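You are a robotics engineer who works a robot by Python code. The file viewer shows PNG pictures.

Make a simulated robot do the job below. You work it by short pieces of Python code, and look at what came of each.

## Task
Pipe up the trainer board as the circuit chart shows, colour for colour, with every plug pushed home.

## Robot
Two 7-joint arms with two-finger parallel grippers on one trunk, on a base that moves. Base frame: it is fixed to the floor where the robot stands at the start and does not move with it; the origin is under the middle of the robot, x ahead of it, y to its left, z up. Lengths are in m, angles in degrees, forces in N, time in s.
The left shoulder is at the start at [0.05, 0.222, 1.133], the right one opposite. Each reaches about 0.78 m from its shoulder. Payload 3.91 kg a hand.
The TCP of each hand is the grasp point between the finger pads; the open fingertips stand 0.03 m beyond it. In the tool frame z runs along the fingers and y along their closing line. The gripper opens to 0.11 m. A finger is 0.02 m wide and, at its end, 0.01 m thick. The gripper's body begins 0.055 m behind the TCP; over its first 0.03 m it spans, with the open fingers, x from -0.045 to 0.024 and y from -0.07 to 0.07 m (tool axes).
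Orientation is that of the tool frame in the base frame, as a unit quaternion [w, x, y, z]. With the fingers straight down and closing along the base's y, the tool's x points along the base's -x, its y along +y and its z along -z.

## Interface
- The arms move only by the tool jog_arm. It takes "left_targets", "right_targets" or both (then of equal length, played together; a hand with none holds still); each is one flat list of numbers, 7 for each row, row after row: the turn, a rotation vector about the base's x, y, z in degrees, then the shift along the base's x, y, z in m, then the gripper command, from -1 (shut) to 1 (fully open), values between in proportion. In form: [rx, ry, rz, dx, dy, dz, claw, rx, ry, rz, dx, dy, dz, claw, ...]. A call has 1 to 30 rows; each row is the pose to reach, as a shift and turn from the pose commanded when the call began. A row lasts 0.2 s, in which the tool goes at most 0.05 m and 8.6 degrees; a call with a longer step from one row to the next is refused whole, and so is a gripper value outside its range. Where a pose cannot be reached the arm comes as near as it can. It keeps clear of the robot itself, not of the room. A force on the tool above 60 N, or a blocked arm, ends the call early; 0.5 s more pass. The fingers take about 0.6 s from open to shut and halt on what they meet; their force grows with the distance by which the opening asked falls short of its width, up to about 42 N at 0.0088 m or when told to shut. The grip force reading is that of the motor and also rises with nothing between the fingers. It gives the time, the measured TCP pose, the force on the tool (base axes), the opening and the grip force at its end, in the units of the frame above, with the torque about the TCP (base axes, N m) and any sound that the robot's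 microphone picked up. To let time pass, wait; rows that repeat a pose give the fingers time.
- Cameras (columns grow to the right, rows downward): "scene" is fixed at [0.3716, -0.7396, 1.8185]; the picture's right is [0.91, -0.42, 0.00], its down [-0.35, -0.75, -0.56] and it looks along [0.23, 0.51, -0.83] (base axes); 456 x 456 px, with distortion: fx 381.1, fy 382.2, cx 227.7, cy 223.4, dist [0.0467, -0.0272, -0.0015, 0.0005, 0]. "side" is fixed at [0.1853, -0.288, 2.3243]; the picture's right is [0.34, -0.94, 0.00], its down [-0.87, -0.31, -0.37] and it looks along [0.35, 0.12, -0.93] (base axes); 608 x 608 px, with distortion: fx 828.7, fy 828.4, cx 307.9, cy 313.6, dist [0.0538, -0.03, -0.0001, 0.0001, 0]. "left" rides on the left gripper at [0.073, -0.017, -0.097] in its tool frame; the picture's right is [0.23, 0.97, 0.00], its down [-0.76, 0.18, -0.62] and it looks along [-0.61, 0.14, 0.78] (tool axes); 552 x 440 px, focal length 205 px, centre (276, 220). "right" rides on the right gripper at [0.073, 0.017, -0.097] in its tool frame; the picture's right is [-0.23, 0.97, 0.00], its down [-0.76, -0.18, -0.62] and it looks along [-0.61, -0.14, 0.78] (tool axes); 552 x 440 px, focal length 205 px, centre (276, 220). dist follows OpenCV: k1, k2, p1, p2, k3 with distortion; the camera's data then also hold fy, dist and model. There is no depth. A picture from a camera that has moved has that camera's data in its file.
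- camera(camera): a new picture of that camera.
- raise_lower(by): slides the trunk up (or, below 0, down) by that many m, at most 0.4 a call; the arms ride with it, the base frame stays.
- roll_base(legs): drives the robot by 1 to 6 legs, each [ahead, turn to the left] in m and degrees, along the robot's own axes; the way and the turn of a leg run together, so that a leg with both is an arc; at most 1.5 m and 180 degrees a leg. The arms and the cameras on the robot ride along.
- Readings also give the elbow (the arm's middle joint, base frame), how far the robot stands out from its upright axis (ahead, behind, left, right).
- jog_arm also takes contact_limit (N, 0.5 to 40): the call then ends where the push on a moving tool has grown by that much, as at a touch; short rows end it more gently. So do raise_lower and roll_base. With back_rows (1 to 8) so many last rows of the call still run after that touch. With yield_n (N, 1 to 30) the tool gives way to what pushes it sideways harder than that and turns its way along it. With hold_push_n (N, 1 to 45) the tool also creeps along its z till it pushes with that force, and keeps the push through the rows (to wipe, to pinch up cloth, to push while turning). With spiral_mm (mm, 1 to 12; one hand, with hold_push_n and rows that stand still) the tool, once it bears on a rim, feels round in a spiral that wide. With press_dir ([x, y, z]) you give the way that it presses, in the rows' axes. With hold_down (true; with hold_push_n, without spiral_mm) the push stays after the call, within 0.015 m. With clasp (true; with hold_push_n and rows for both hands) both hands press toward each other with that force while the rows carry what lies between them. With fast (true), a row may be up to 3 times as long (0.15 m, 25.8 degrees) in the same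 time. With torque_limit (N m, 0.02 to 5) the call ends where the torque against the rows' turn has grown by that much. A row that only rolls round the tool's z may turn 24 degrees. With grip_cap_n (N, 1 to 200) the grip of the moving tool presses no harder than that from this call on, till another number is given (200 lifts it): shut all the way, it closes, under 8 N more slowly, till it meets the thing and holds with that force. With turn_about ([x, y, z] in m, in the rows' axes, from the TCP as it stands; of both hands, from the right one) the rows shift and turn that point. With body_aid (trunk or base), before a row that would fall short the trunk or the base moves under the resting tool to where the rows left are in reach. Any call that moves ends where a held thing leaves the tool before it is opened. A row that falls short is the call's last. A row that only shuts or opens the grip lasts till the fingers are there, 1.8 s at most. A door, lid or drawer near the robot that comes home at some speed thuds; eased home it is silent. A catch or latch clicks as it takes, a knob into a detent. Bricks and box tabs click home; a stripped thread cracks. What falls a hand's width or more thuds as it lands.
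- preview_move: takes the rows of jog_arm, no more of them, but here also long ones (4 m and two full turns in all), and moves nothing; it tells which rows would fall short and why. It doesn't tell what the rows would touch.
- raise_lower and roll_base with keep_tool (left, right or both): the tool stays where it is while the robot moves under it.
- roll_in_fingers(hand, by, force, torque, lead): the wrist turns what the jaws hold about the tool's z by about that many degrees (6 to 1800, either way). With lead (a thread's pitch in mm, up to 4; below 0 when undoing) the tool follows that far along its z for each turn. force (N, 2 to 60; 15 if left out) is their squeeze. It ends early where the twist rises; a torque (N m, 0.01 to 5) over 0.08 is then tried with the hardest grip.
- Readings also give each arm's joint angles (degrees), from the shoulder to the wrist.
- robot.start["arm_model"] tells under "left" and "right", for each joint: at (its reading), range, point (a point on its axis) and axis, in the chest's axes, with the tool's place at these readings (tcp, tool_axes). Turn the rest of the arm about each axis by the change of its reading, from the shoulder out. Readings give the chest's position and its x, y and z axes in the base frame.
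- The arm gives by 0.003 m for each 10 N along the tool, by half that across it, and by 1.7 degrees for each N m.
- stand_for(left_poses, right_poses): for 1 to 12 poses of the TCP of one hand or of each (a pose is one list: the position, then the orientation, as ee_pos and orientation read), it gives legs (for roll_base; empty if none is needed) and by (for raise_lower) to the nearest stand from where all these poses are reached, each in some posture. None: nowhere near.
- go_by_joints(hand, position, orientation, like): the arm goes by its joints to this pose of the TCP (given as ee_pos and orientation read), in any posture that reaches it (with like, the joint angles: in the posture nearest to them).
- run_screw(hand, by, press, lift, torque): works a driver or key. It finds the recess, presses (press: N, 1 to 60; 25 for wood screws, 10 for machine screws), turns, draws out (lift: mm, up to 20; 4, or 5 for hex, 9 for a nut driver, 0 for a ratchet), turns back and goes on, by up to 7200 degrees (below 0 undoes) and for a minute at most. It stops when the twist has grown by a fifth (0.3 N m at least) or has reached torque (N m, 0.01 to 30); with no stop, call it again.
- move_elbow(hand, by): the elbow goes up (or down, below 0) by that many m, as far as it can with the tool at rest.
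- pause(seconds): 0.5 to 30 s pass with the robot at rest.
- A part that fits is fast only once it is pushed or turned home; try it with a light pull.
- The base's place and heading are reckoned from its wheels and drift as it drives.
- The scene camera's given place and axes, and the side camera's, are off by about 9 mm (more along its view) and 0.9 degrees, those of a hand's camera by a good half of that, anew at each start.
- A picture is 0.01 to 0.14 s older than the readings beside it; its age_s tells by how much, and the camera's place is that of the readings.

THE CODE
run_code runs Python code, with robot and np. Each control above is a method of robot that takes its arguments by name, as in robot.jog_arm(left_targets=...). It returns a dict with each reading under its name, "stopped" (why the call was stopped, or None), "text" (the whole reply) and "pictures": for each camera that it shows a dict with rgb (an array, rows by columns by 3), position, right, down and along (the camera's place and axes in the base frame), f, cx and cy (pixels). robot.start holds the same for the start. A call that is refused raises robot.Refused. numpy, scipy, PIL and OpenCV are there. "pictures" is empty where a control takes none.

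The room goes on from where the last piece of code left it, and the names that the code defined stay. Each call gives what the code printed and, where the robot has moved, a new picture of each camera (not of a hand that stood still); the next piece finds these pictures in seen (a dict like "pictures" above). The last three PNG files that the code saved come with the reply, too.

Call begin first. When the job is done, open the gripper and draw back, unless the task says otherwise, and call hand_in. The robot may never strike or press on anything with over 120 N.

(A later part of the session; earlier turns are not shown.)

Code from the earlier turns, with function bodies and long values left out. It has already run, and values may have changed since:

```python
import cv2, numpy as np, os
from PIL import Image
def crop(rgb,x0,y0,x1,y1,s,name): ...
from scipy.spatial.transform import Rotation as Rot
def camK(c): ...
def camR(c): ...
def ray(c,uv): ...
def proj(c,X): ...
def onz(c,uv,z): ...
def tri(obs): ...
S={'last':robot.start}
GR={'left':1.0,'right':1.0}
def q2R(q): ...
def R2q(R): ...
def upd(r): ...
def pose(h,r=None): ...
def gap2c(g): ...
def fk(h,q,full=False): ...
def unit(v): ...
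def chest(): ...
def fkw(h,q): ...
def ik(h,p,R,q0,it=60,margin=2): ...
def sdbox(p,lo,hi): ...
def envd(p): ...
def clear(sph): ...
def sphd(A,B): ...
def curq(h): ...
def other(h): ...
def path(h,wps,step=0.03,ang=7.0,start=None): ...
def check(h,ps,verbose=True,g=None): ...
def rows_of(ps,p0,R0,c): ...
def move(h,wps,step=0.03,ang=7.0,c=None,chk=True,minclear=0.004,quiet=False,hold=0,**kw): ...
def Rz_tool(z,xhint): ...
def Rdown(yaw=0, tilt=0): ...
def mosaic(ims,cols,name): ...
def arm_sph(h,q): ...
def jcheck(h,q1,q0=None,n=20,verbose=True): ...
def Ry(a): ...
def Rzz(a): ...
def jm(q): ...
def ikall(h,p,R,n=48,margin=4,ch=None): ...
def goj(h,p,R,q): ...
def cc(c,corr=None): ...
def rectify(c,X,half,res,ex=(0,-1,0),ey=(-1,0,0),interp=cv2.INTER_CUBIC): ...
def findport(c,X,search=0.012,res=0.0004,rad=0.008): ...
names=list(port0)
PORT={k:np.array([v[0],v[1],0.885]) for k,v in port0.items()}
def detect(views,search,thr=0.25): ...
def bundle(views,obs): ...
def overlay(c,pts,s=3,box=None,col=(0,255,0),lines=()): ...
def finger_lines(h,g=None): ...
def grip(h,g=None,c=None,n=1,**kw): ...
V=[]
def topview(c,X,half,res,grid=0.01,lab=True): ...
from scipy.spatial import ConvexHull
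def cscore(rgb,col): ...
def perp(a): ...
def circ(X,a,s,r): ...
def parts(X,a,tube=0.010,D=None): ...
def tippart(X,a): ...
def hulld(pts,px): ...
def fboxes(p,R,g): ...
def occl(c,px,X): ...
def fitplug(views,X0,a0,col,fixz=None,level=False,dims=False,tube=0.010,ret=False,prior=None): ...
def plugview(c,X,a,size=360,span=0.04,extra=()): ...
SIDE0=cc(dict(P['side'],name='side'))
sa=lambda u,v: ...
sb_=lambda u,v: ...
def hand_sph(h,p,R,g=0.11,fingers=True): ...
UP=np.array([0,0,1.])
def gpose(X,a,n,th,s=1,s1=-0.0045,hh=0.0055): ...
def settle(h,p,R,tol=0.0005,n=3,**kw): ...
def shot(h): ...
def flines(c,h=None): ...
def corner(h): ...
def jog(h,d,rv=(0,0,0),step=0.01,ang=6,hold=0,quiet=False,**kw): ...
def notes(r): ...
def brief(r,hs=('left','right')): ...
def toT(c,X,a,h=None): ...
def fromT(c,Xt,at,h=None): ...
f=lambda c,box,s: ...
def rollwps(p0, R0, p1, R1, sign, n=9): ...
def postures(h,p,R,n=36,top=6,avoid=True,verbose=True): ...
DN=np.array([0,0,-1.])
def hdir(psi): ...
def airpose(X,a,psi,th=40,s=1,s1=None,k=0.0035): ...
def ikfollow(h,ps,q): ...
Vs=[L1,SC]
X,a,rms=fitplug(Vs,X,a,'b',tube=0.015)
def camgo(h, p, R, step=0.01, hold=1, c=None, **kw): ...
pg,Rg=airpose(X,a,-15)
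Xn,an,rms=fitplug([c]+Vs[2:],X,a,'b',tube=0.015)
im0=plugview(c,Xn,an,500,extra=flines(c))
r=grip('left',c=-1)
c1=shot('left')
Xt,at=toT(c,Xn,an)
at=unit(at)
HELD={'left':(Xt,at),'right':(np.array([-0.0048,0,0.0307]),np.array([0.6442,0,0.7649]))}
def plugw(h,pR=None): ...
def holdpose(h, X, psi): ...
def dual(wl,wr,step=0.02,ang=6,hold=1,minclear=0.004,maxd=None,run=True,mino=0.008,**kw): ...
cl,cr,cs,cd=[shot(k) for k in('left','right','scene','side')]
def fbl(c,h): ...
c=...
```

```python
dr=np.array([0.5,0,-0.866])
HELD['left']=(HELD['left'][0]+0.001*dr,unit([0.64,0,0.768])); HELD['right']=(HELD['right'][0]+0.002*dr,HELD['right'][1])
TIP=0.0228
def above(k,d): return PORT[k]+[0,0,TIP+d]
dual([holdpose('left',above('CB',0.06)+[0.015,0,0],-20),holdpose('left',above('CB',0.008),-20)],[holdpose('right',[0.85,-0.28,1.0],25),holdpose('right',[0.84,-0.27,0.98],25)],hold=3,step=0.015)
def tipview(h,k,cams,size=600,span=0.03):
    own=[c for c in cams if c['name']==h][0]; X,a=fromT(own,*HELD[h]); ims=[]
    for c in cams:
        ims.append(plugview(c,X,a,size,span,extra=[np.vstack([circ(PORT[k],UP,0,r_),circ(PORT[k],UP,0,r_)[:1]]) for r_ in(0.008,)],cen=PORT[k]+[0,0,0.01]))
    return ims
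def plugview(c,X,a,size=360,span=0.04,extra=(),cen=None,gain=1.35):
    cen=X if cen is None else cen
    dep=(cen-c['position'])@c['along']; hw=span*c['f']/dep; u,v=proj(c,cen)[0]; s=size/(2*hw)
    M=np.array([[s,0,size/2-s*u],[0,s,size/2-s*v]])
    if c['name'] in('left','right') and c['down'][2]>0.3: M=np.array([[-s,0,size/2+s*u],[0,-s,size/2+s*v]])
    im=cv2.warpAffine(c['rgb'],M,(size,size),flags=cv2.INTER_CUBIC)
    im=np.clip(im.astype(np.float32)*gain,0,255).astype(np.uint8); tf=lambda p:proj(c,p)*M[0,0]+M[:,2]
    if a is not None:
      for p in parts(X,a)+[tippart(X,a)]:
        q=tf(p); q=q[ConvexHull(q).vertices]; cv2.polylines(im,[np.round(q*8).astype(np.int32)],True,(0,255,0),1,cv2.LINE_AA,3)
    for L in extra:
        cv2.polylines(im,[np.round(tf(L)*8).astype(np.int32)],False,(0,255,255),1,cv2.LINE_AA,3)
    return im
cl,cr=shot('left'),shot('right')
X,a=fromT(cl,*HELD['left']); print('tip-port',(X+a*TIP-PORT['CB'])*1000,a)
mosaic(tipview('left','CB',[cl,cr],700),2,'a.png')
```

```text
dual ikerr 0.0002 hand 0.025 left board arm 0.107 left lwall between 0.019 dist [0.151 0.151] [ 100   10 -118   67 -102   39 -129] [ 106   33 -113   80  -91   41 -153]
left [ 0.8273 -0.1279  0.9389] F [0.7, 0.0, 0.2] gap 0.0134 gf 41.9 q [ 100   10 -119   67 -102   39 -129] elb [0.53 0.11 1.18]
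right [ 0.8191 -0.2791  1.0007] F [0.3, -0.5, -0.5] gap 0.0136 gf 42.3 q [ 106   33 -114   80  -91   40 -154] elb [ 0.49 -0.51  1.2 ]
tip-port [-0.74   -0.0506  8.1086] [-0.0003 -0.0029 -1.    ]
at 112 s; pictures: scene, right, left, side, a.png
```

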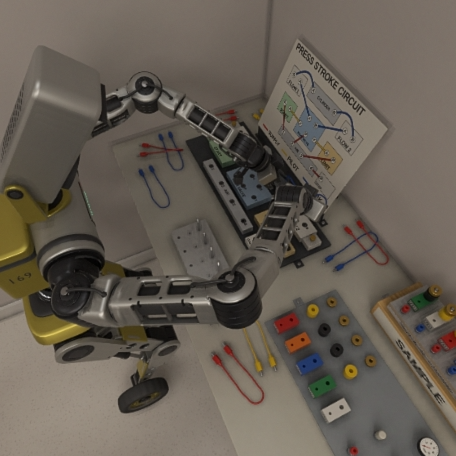

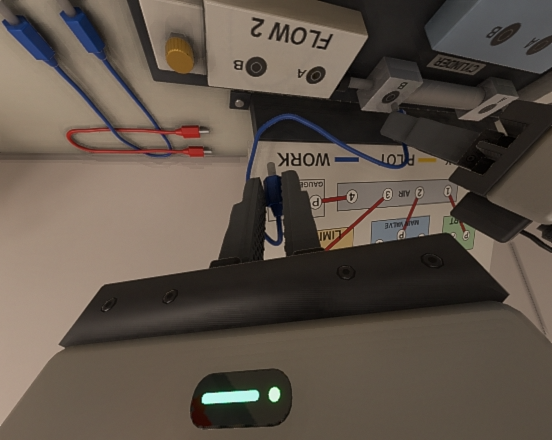

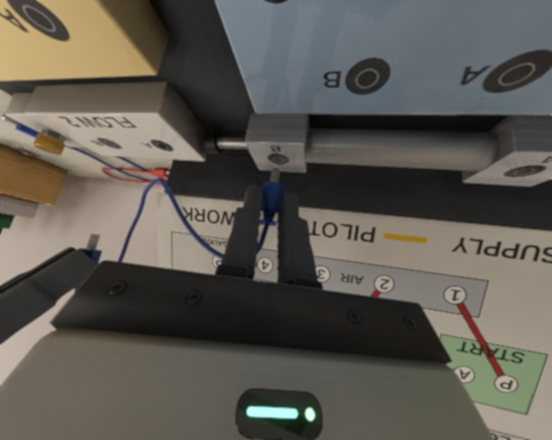

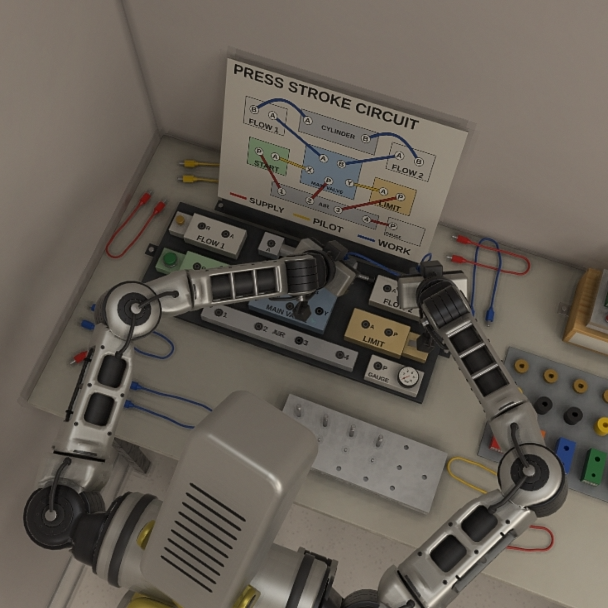

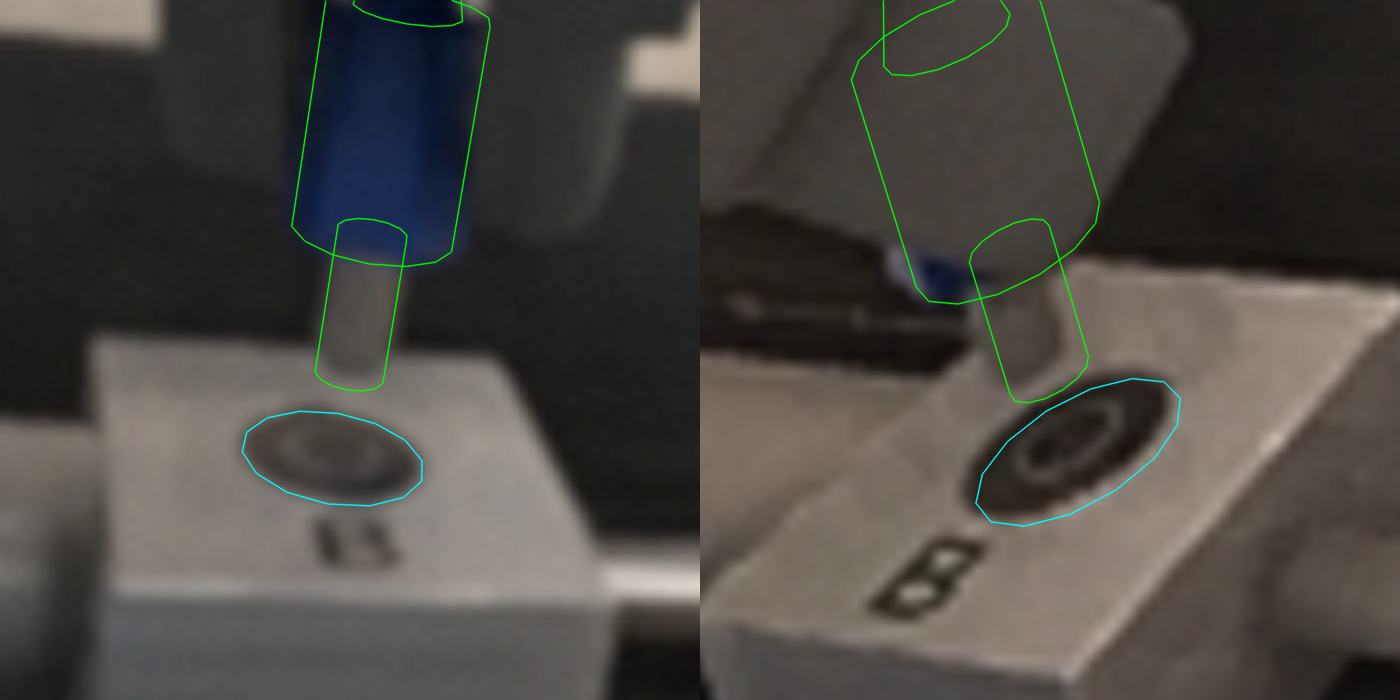

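```python
def tiprel(h,k):
    X,a=plugw(h); return (X+a*TIP-PORT[k])*1000
jog('left',[0.0015,-0.0002,-0.003],step=0.003,quiet=True); print(tiprel('left','CB'))
for i in range(7):
    r=jog('left',[0,0,-0.003],step=0.001,hold=2,contact_limit=6,quiet=True); print(tiprel('left','CB'),r['left_ft_force'],r['left_moment'])
    if r['stopped'] or r['left_ft_force'][2]>5: break
cl,cr=shot('left'),shot('right'); mosaic(tipview('left','CB',[cl,cr],700),2,'a.png')
```

```text
[ 1.3951 -0.4554  4.3935]
[ 1.2803 -0.4688  1.7197] [-0.6, 0.0, -0.1] [-0.02, 0.02, 0.0]
[ 0.9803 -1.5688  0.3197] [-0.4, 0.5, 0.8] [0.0, 0.01, 0.04]
NOTE ["stopped in row 3 (left hand): the force on the tool changed by as much as was asked; the commanded pose now lies on the row's line, as far along as the tool got"]
[ 0.9951 -1.4554 -1.6065] [-0.3, 0.8, -0.5] [0.03, 0.01, -0.01]
at 116 s; pictures: scene, left, side, a.png
```

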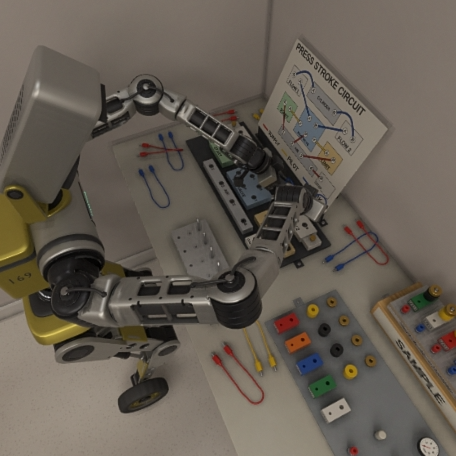

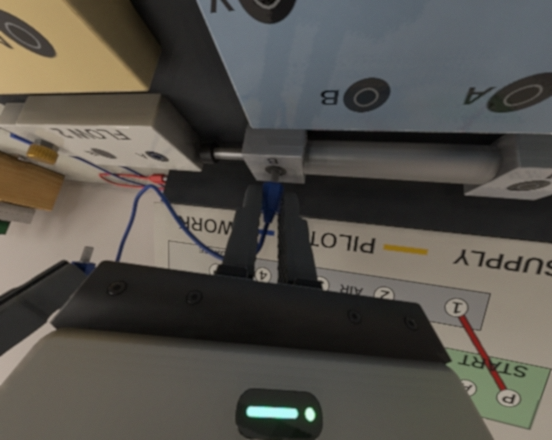

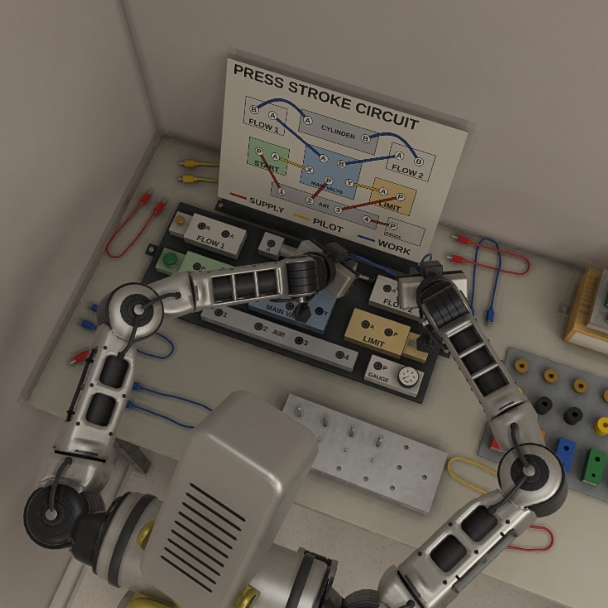

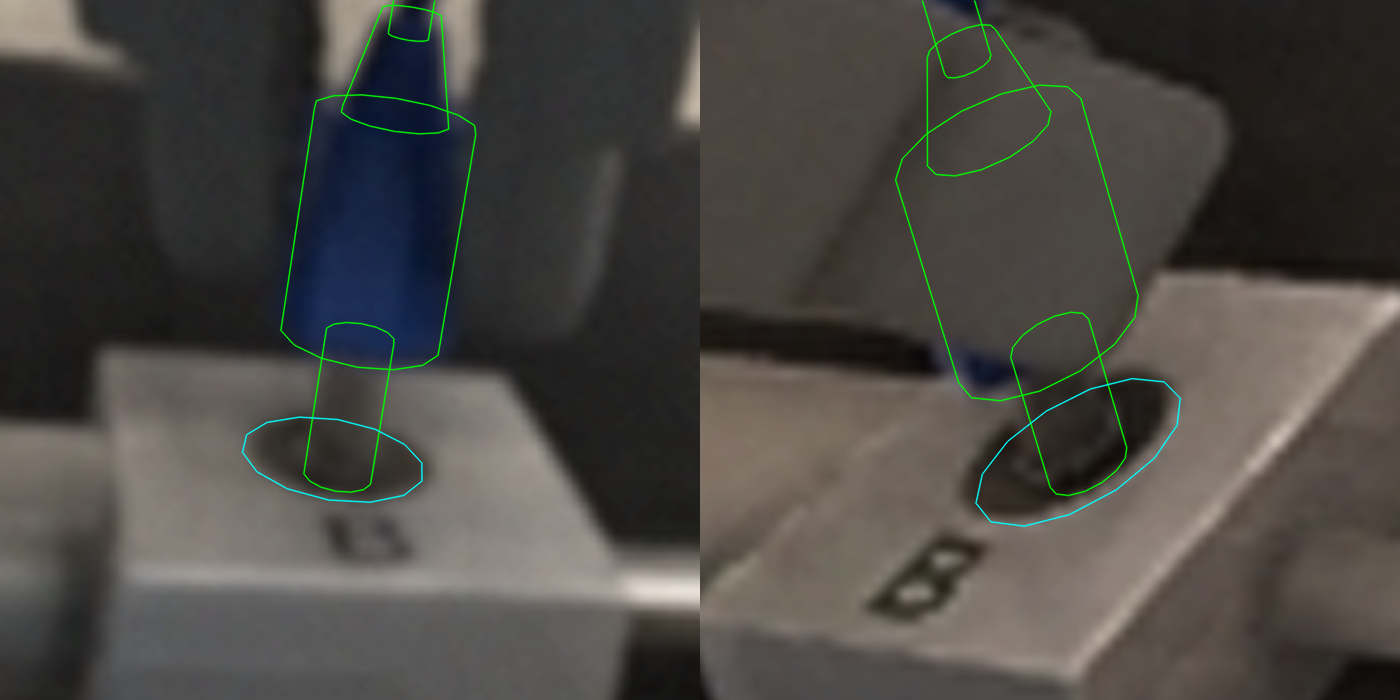

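```python
r=upd(robot.jog_arm(left_targets=[0,0,0,0,0,0,-1]*10,hold_push_n=15,spiral_mm=3,press_dir=[0,0,-1])); notes(r); brief(r,['left']); print(tiprel('left','CB'),r['left_moment'],r['time_s'])
cl,cr=shot('left'),shot('right'); mosaic(tipview('left','CB',[cl,cr],700),2,'a.png')
```

```text
NOTE ['the left tool went since the first touch: [-0.0014, 0.0004, -0.0085]', 'heard: snap', 'stopped in row 10 (left hand): it sank and bears again, or is held from two sides; the commanded pose is now the measured one']
left [ 0.8265 -0.1274  0.9174] F [-2.5, 0.7, 1.3] gap 0.0134 gf 42.0 q [  98    9 -120   68 -108   36 -123] elb [0.53 0.12 1.17]
[  0.474    0.6529 -13.042 ] [0.05, 0.11, 0.02] 119.2
at 119 s; pictures: scene, left, side, a.png
```

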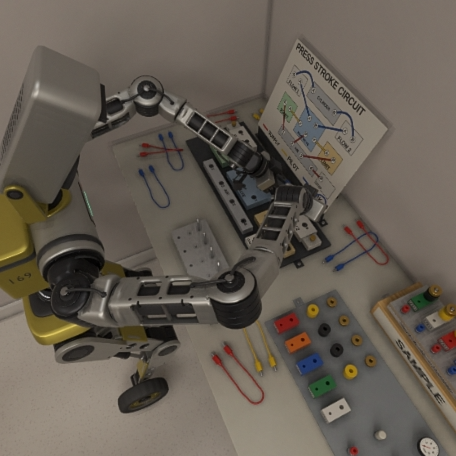

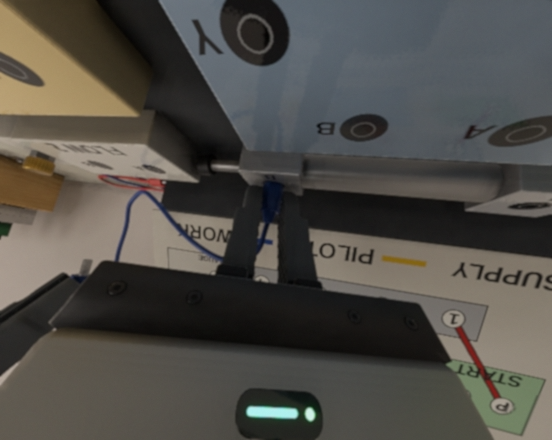

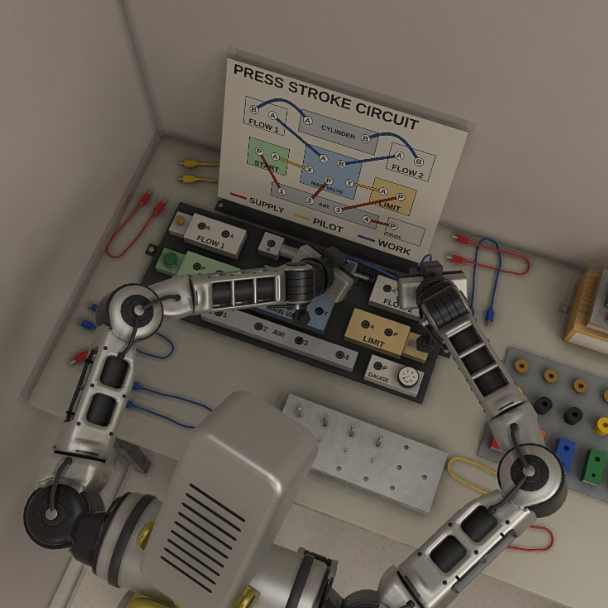

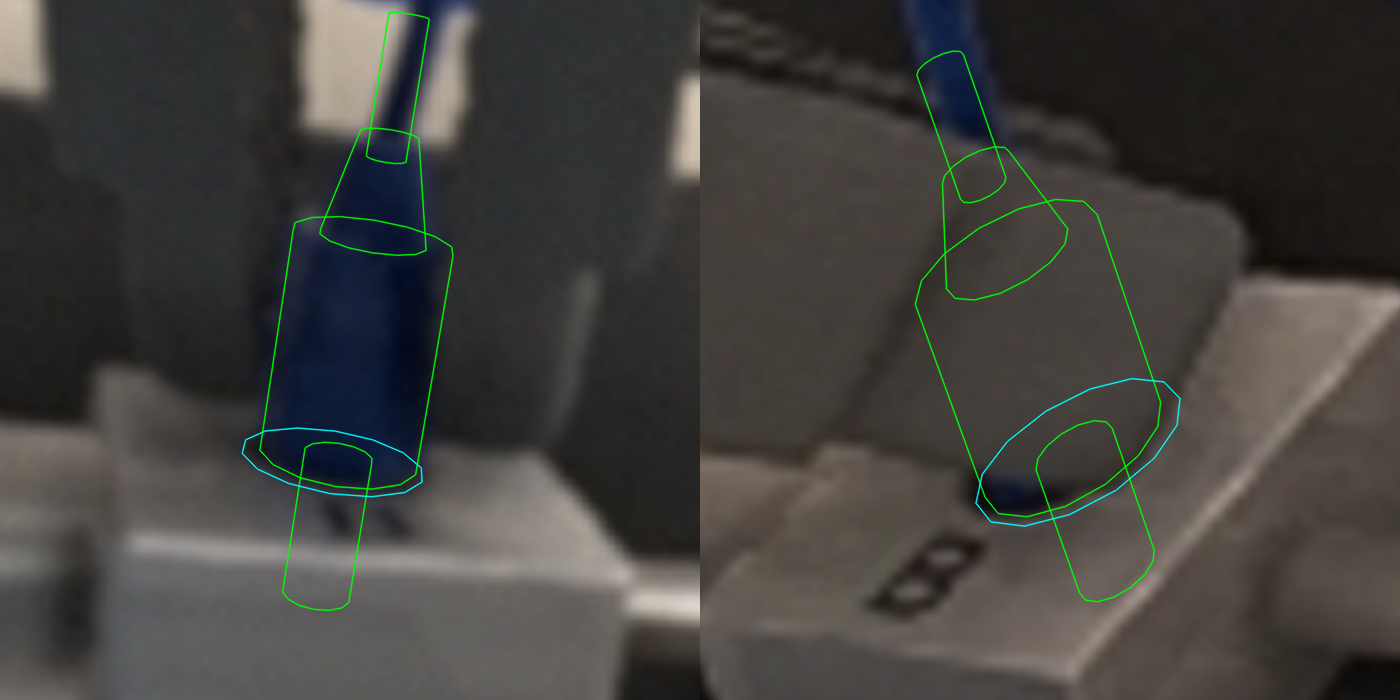

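```python
for dz in(-0.002,-0.002,0.002,0.002,0.001):
    r=jog('left',[0,0,dz],step=0.001,hold=3,quiet=True); print(dz,tiprel('left','CB'),r['left_ft_force'],r['left_moment'])
```

```text
-0.002 [  0.3811   0.5533 -13.0278] [-3.5, 2.6, 6.1] [0.06, 0.1, -0.02]
-0.002 [  0.3877   0.6295 -13.1015] [-4.2, 2.6, 9.0] [0.08, 0.1, -0.01]
0.002 [  0.4041   0.6425 -13.0308] [-3.3, 1.8, 4.6] [0.04, 0.08, 0.02]
0.002 [  0.3718   0.4724 -13.0661] [-3.3, 0.7, 1.6] [0.05, 0.09, 0.0]
0.001 [  0.365    0.4965 -13.0919] [-2.8, 0.2, 0.3] [0.02, 0.08, 0.05]
at 124 s; pictures: scene, side
```

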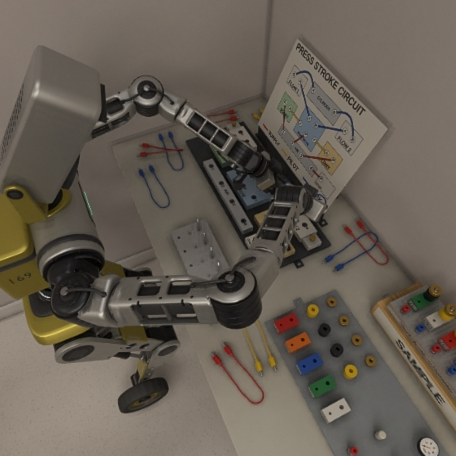

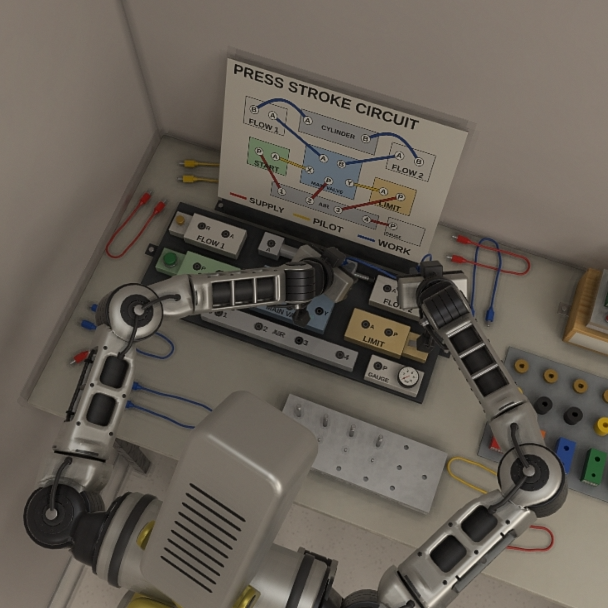

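```python
r=jog('left',[0,0,0.002],step=0.001,hold=3,quiet=True); print(tiprel('left','CB'),r['left_ft_force'])
r=jog('left',[0,0,-0.003],step=0.001,hold=3,quiet=True); print(tiprel('left','CB'),r['left_ft_force'])
def release(h,g=0.028,back=0.06,up=0.02):
    r=grip(h,g); notes(r); HELD[h]=None
    p,R=pose(h); move(h,[(p-0.02*R[:,2],R),(p-back*R[:,2]+[0,0,up],R)],step=0.012,chk=False,quiet=True,contact_limit=8)
release('left')
cl,cr=shot('left'),shot('right')
mosaic([plugview(c,PORT['CB']+[0,0,0.00975],DN,600,0.05) for c in(cl,cr)],2,'a.png')
```

```text
[  0.3928   0.6023 -13.0398] [-3.0, 1.3, -4.1]
[  0.4718   0.4724 -13.0661] [-2.4, 1.7, 2.5]
at 131 s; pictures: scene, left, side, a.png
```

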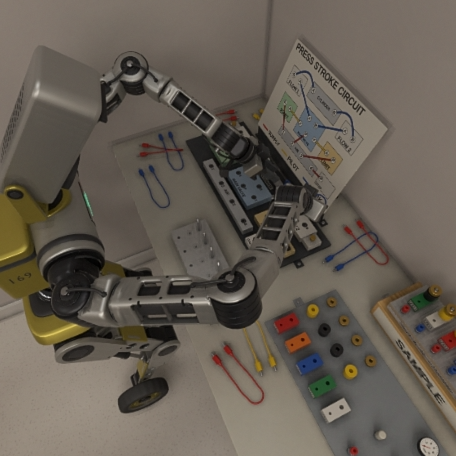

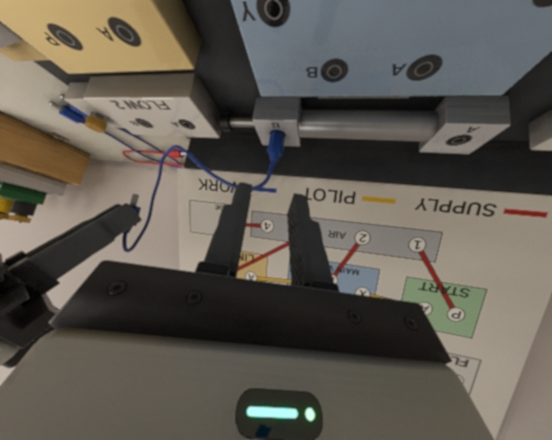

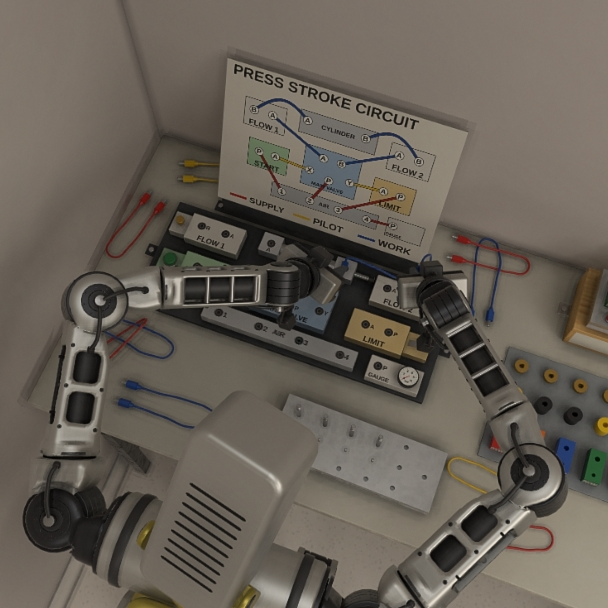

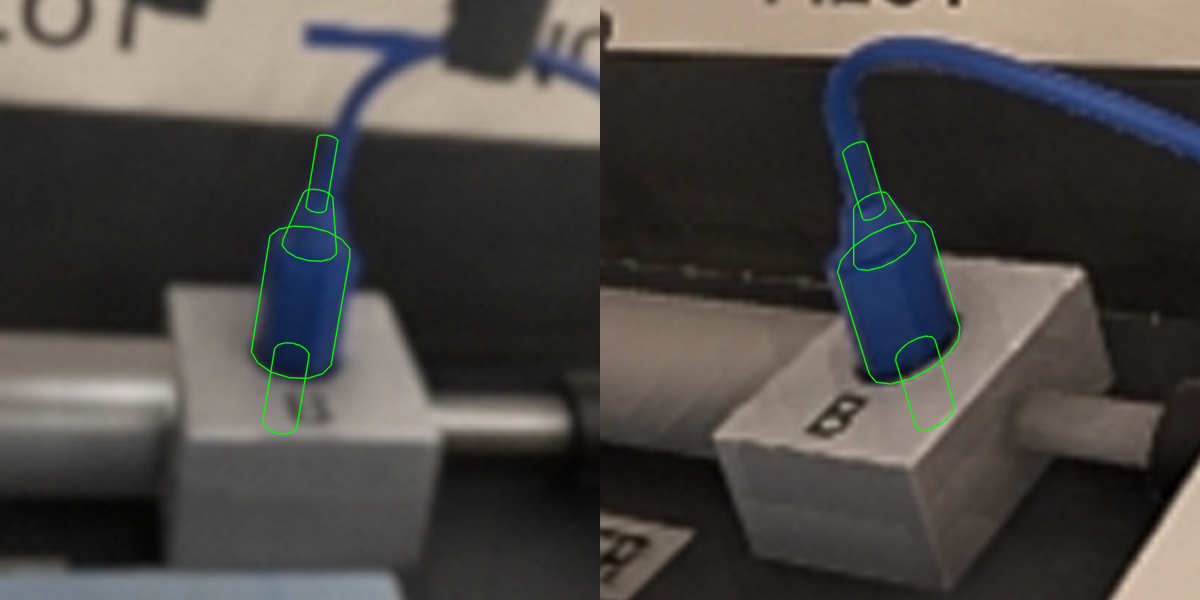

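```python
def aim(h,k,d=0.004,show=True,cross=True):
    c=shot(h); X,a=fromT(c,*HELD[h]); tip=X+a*TIP
    fp=findport(c,PORT[k],0.004); Pk=PORT[k].copy()
    if fp and fp[2]>0.15:
        dd=fp[0]-Pk; al=unit((Pk-c['position'])*[1,1,0]); lat=np.cross(UP,al)
        Pk=Pk+lat*(dd@lat)+al*(dd@al)*0.4; print('port seen off',dd*1000,round(fp[2],2))
    else: print('port not found',fp)
    err=Pk+[0,0,d]-tip; print('shift',err*1000,'axis',a)
    if show: mosaic(tipview(h,k,[c]+([shot(other(h))] if cross else []),600),2 if cross else 1,'a.png')
    return err
def push(h,k,F=15,sp=3):
    r=upd(robot.jog_arm(**{h+'_targets':[0,0,0,0,0,0,GR[h]]*10},hold_push_n=F,spiral_mm=sp,press_dir=[0,0,-1])); notes(r)
    print('after push',tiprel(h,k),r[h+'_ft_force'],r[h+'_finger_gap']); return r
move('right',[holdpose('right',above('F2B',0.04)+[0.015,0,0],15),holdpose('right',above('F2B',0.01),15)],step=0.015,hold=2)
err=aim('right','F2B')
```

```text
check right ikerr 0.0000 hand 0.005 ctlR arm 0.131 ctlR other 0.043 q [ 103.   30. -121.   84. -110.   38. -125.]
right [ 0.8069 -0.2789  0.9403] F [0.2, -0.2, -0.6] gap 0.0136 gf 41.8 q [ 102   31 -120   84 -110   38 -126] elb [ 0.49 -0.5   1.19]
port seen off [-1.5131  0.4384  0.    ] 0.9
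shift [-0.6533  0.6821 -6.3947] axis [-0.002  0.005 -1.   ]
at 133 s; pictures: scene, right, side, a.png
```

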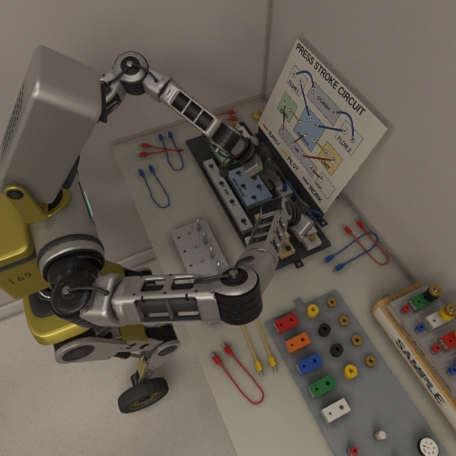

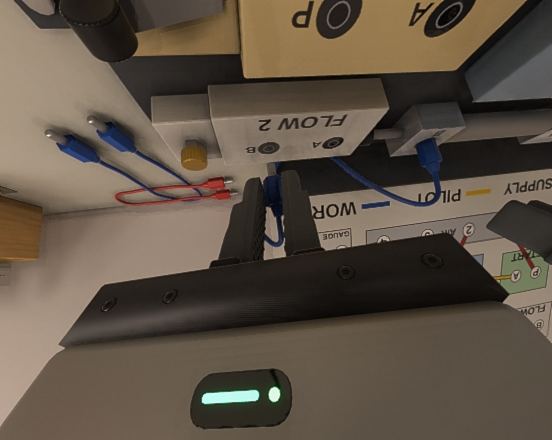

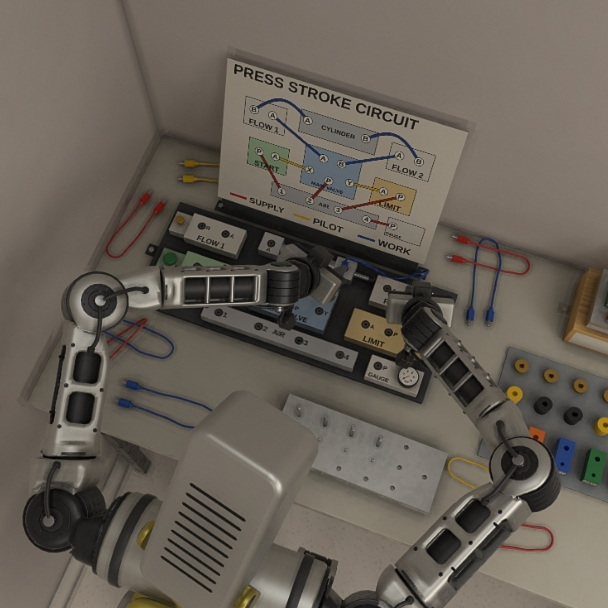

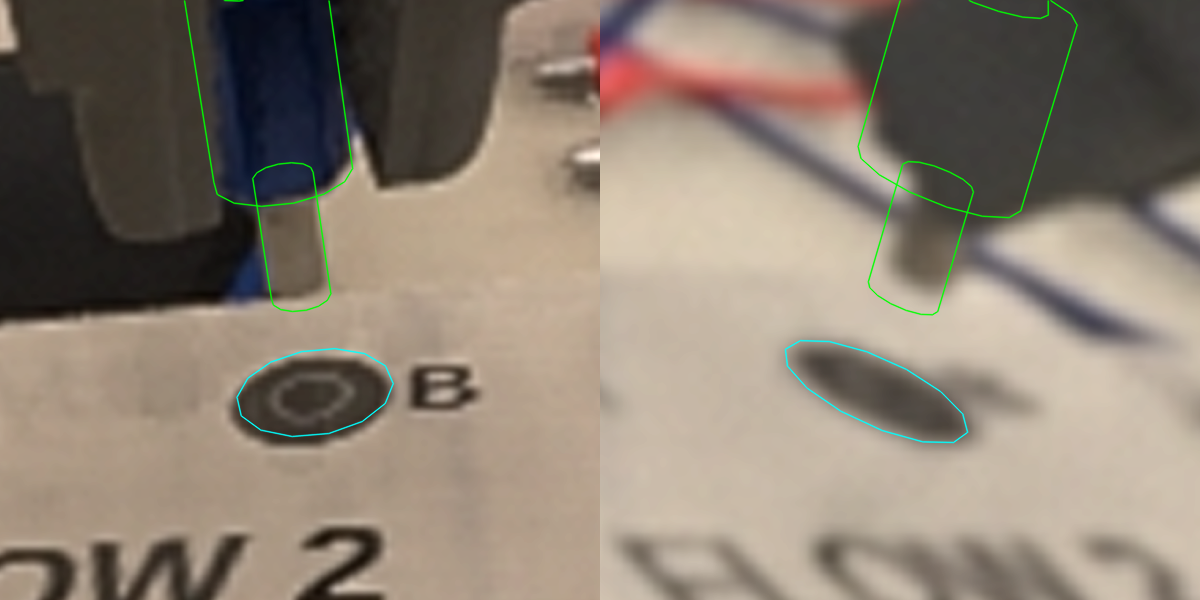

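```python
jog('right',err+[0.001,0,-0.002],step=0.003,hold=1,quiet=True); print(tiprel('right','F2B'))
r=push('right','F2B')
cl,cr=shot('left'),shot('right'); mosaic(tipview('right','F2B',[cr,cl],600),2,'a.png')
```

```text
[-0.7868  0.3067  2.6056]
NOTE ['the right tool went since the first touch: [-0.0013, -0.0003, -0.0069]', 'heard: snap', 'stopped in row 10 (right hand): it sank and bears again, or is held from two sides; the commanded pose is now the measured one']
after push [  0.0439   1.3304 -12.7804] [-3.3, 0.5, 2.5] 0.0136
at 138 s; pictures: scene, right, side, a.png
```

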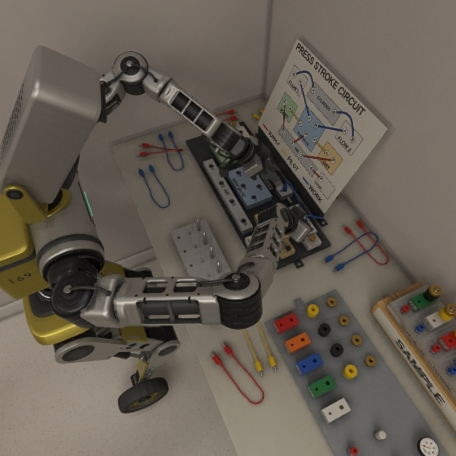

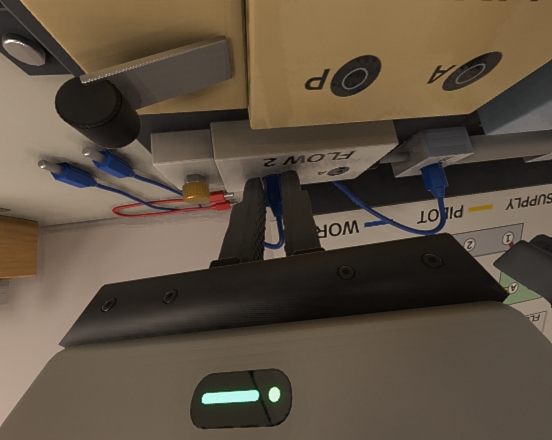

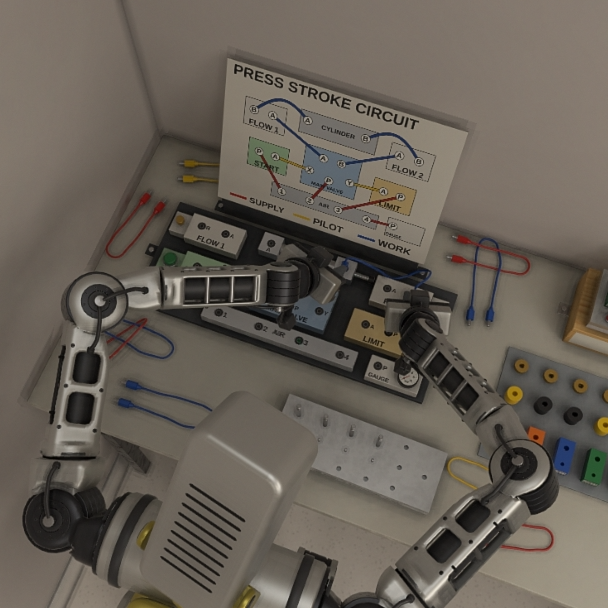

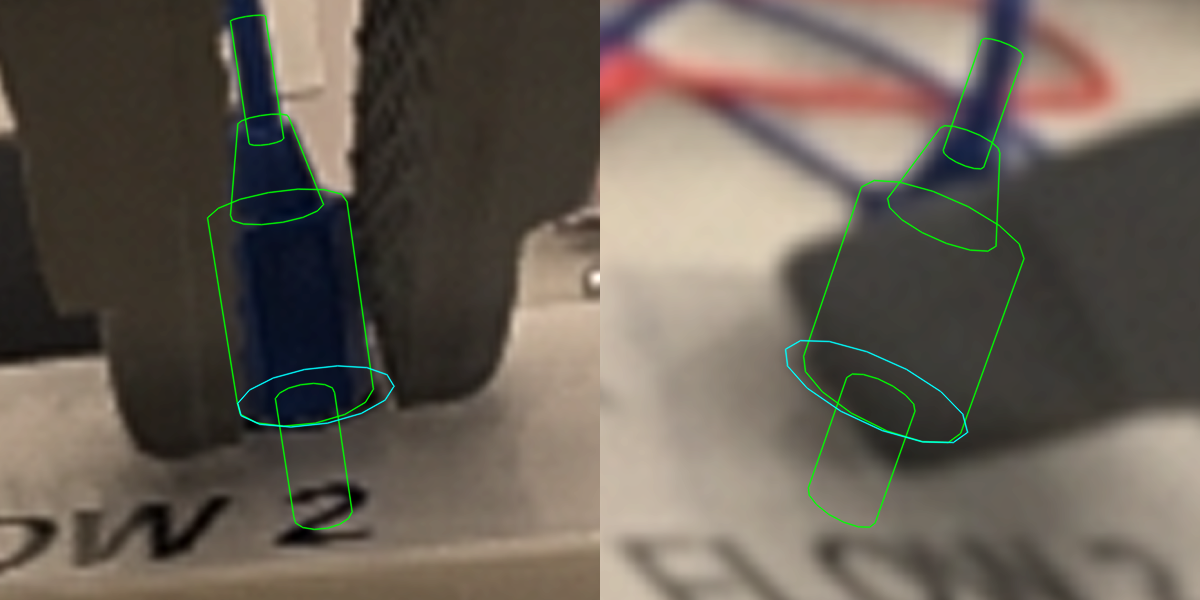

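```python
def verify(h,k):
    z0=tiprel(h,k)[2]
    r=jog(h,[0,0,-0.005],step=0.0017,hold=2,quiet=True); z1=tiprel(h,k)[2]; F1=r[h+'_ft_force'][2]
    d=(F1+3.5)/1800
    r=jog(h,[0,0,min(d,0.009)],step=0.002,hold=3,quiet=True); z2=tiprel(h,k)[2]; F2=r[h+'_ft_force'][2]
    r=jog(h,[0,0,-(2.0-F2)/1800],step=0.002,hold=1,quiet=True)
    print('verify %s: depth %.1f, pushed %.1f at %.1f N, pulled %.1f at %.1f N'%(k,z0,z1,F1,z2,F2)); return z2<-11.3 and F2<-1.5 and abs(z2-z1)<1.2
ok=verify('right','F2B'); print(ok)
if ok:
    release('right',back=0.09,up=0.04)
    cr=shot('right'); Image.fromarray(cv2.resize(cr['rgb'][:280][::-1,::-1],None,fx=2.5,fy=2.5,interpolation=cv2.INTER_CUBIC)).save('a.png')
```

```text
verify F2B: depth -12.8, pushed -12.7 at 10.3 N, pulled -12.7 at -2.1 N
True
at 147 s; pictures: scene, right, side, a.png
```

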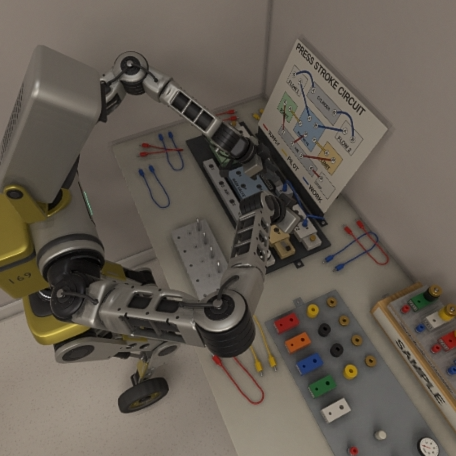

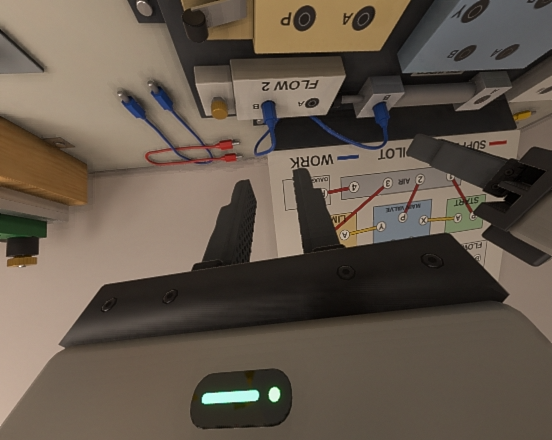

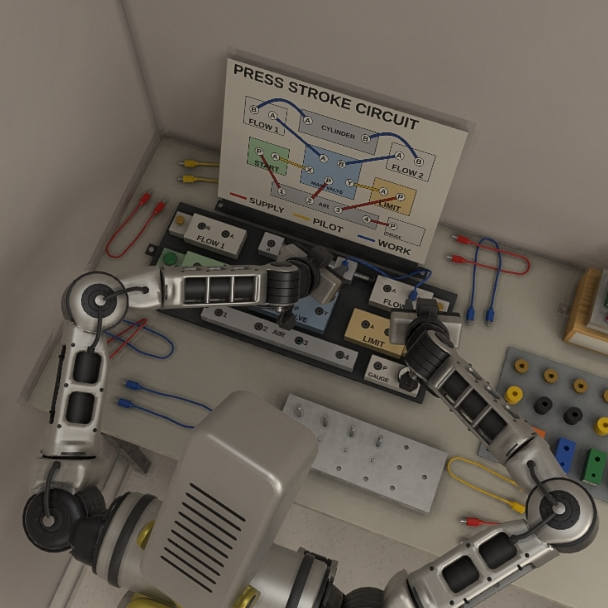

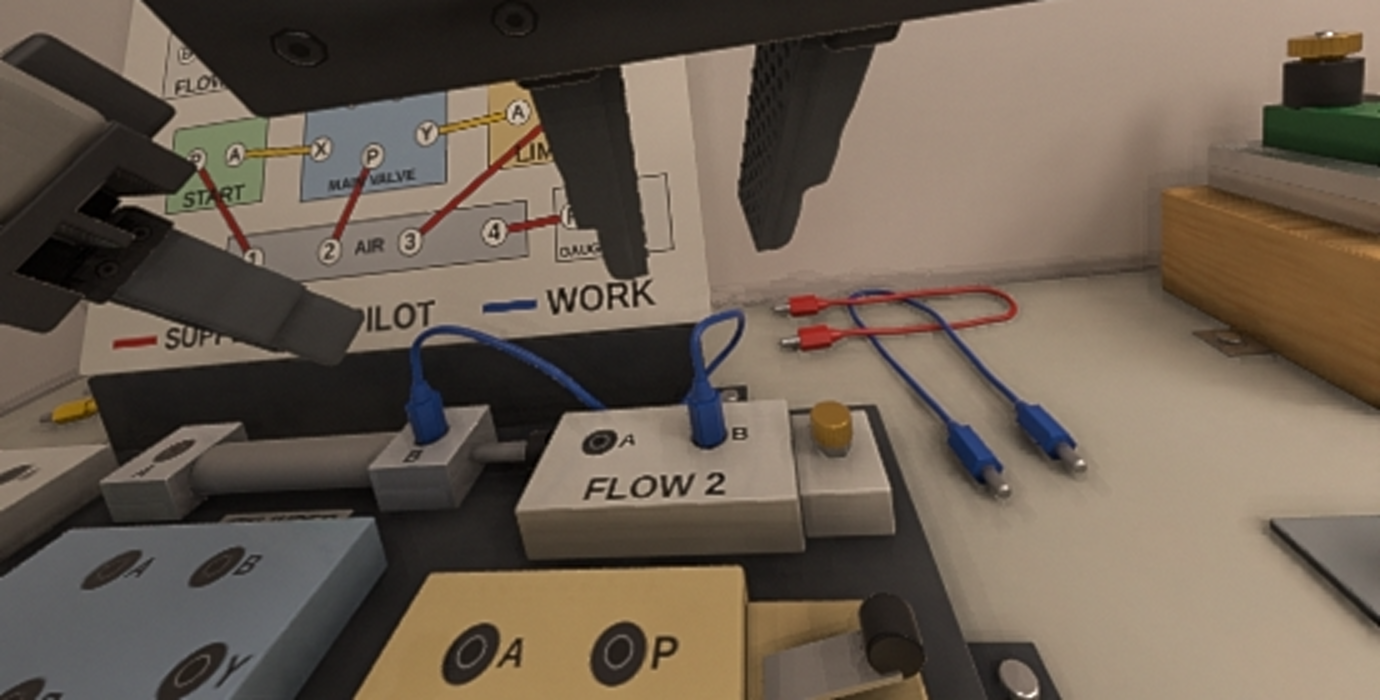

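```python
rng=np.random.default_rng(0)
def evalpath(h,wps,start=None,q0=None,extra=None,step=0.04,ang=12):
    o=other(h); OS=np.vstack([hand_sph(o,*pose(o),S['last'][o+'_finger_gap']),arm_sph(o,curq(o))]); g=S['last'][h+'_finger_gap']
    q=curq(h) if q0 is None else q0; wh=wa=wo=9; m=99; L=0; wb=9; c,C=chest()
    for p,R in path(h,wps,step,ang,start):
        q1,e=ik(h,p,R,q,it=25)
        if e>0.002: return -1-e,None
        L+=np.abs(q1-q).sum(); 
        if np.abs(q1-q).max()>32: return -1,None
        q=q1; hs=hand_sph(h,p,R,g); a=arm_sph(h,q)
        wh=min(wh,clear(hs)[0]); wa=min(wa,clear(a)[0]); wo=min(wo,sphd(np.vstack([hs,a]),OS)); m=min(m,jm(q))
        al=np.vstack([hs,a[7:]]); wb=min(wb,float((sdbox((al[:,:3]-c)@C,[-0.15,-0.12,-0.45],[0.13,0.12,0.42])-al[:,3]).min()))
    sc=min(wh/0.02,(wa-0.008)/0.03,wo/0.035,wb/0.03,0.5+m/16,1.0)-L*0.0002
    return sc,dict(q=np.round(q).astype(int),hand=round(wh,3),arm=round(wa,3),other=round(wo,3),body=round(wb,3),jm=round(m))
def plan(h,p1,R1,signs=(1,-1),zmin=1.02,tries=40,tail=(),lift=True):
    p0,R0=pose(h); p1=np.array(p1,float); best=(-9,None,None)
    for t in range(tries):
        for sg in signs:
            pre=[]; a=p0; b=p1; post=[]
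            if lift and p0[2]<zmin: a=np.r_[p0[:2],zmin]; pre=[(a,R0)]
            if lift and p1[2]<zmin: b=np.r_[p1[:2],zmin]; post=[(p1,R1)]
            W=rollwps(a,R0,b,R1,sg,8)
            if t>0:
                d=rng.normal(size=3)*[0.08,0.08,0.06]; rv=rng.normal(size=3)*[0.3,0.3,0]
                W=[(np.r_[(p+d*np.sin(np.pi*(i+1)/8))[:2],max((p+d*np.sin(np.pi*(i+1)/8))[2],min(a[2],b[2]))],Rot.from_rotvec(rv*np.sin(np.pi*(i+1)/8)).as_matrix()@R) for i,(p,R) in enumerate(W)]
            W=pre+W+post; sc,info=evalpath(h,W+list(tail))
            if sc>best[0]: best=(sc,W,dict(info or {},sg=sg))
        if best[0]>0.8: break
    print('plan',h,'%.2f'%best[0],best[2]); return best
def goto(h,p1,R1,minsc=0.3,step=0.03,**kw):
    sc,W,info=plan(h,p1,R1,**kw)
    if sc<minsc: raise RuntimeError('no good plan')
    return move(h,W,step=step,ang=8,chk=False,hold=1)
goto('left',[0.78,0.06,1.16],Rdown(15,25))
X,a,rms=fitplug([SIDE0,V[1],V[0]],[0.49,0.165,0.855],[0,1,0],'b',level=True,fixz=0.855); print(X,a,rms)
Xb,ab,rms=fitplug([SIDE0,V[1],V[0]],[0.455,0.162,0.855],[0,1,0],'b',level=True,fixz=0.855); print(Xb,ab,rms)
pg,Rg=gpose(X,a,UP,40); sc=plan('right',pg+[0,0,0.03],Rg,tail=[(pg+[0,0,0.021],Rg)])
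```

```text
plan left 0.97 {'q': array([ 126,   26, -115,   68,  -78,   80, -128]), 'hand': 0.101, 'arm': 0.055, 'other': 0.06, 'body': 0.216, 'jm': 31, 'sg': -1}
left [0.7795 0.0602 1.1607] F [0.5, -0.9, -1.3] gap 0.0282 gf 0.0 q [ 126   26 -114   68  -78   81 -128] elb [0.46 0.2  1.29]
[0.4973 0.1604 0.855 ] [-0.0414  0.9991  0.    ] 0.15829696156548914
[0.4611 0.159  0.855 ] [-0.0375  0.9993  0.    ] 0.16743799628642006
plan right 0.93 {'q': array([  78,  -10, -101,   85, -107,   30,    8]), 'hand': 0.024, 'arm': 0.057, 'other': 0.081, 'body': 0.126, 'jm': 13, 'sg': 1}
at 149 s; pictures: scene, left, side
```

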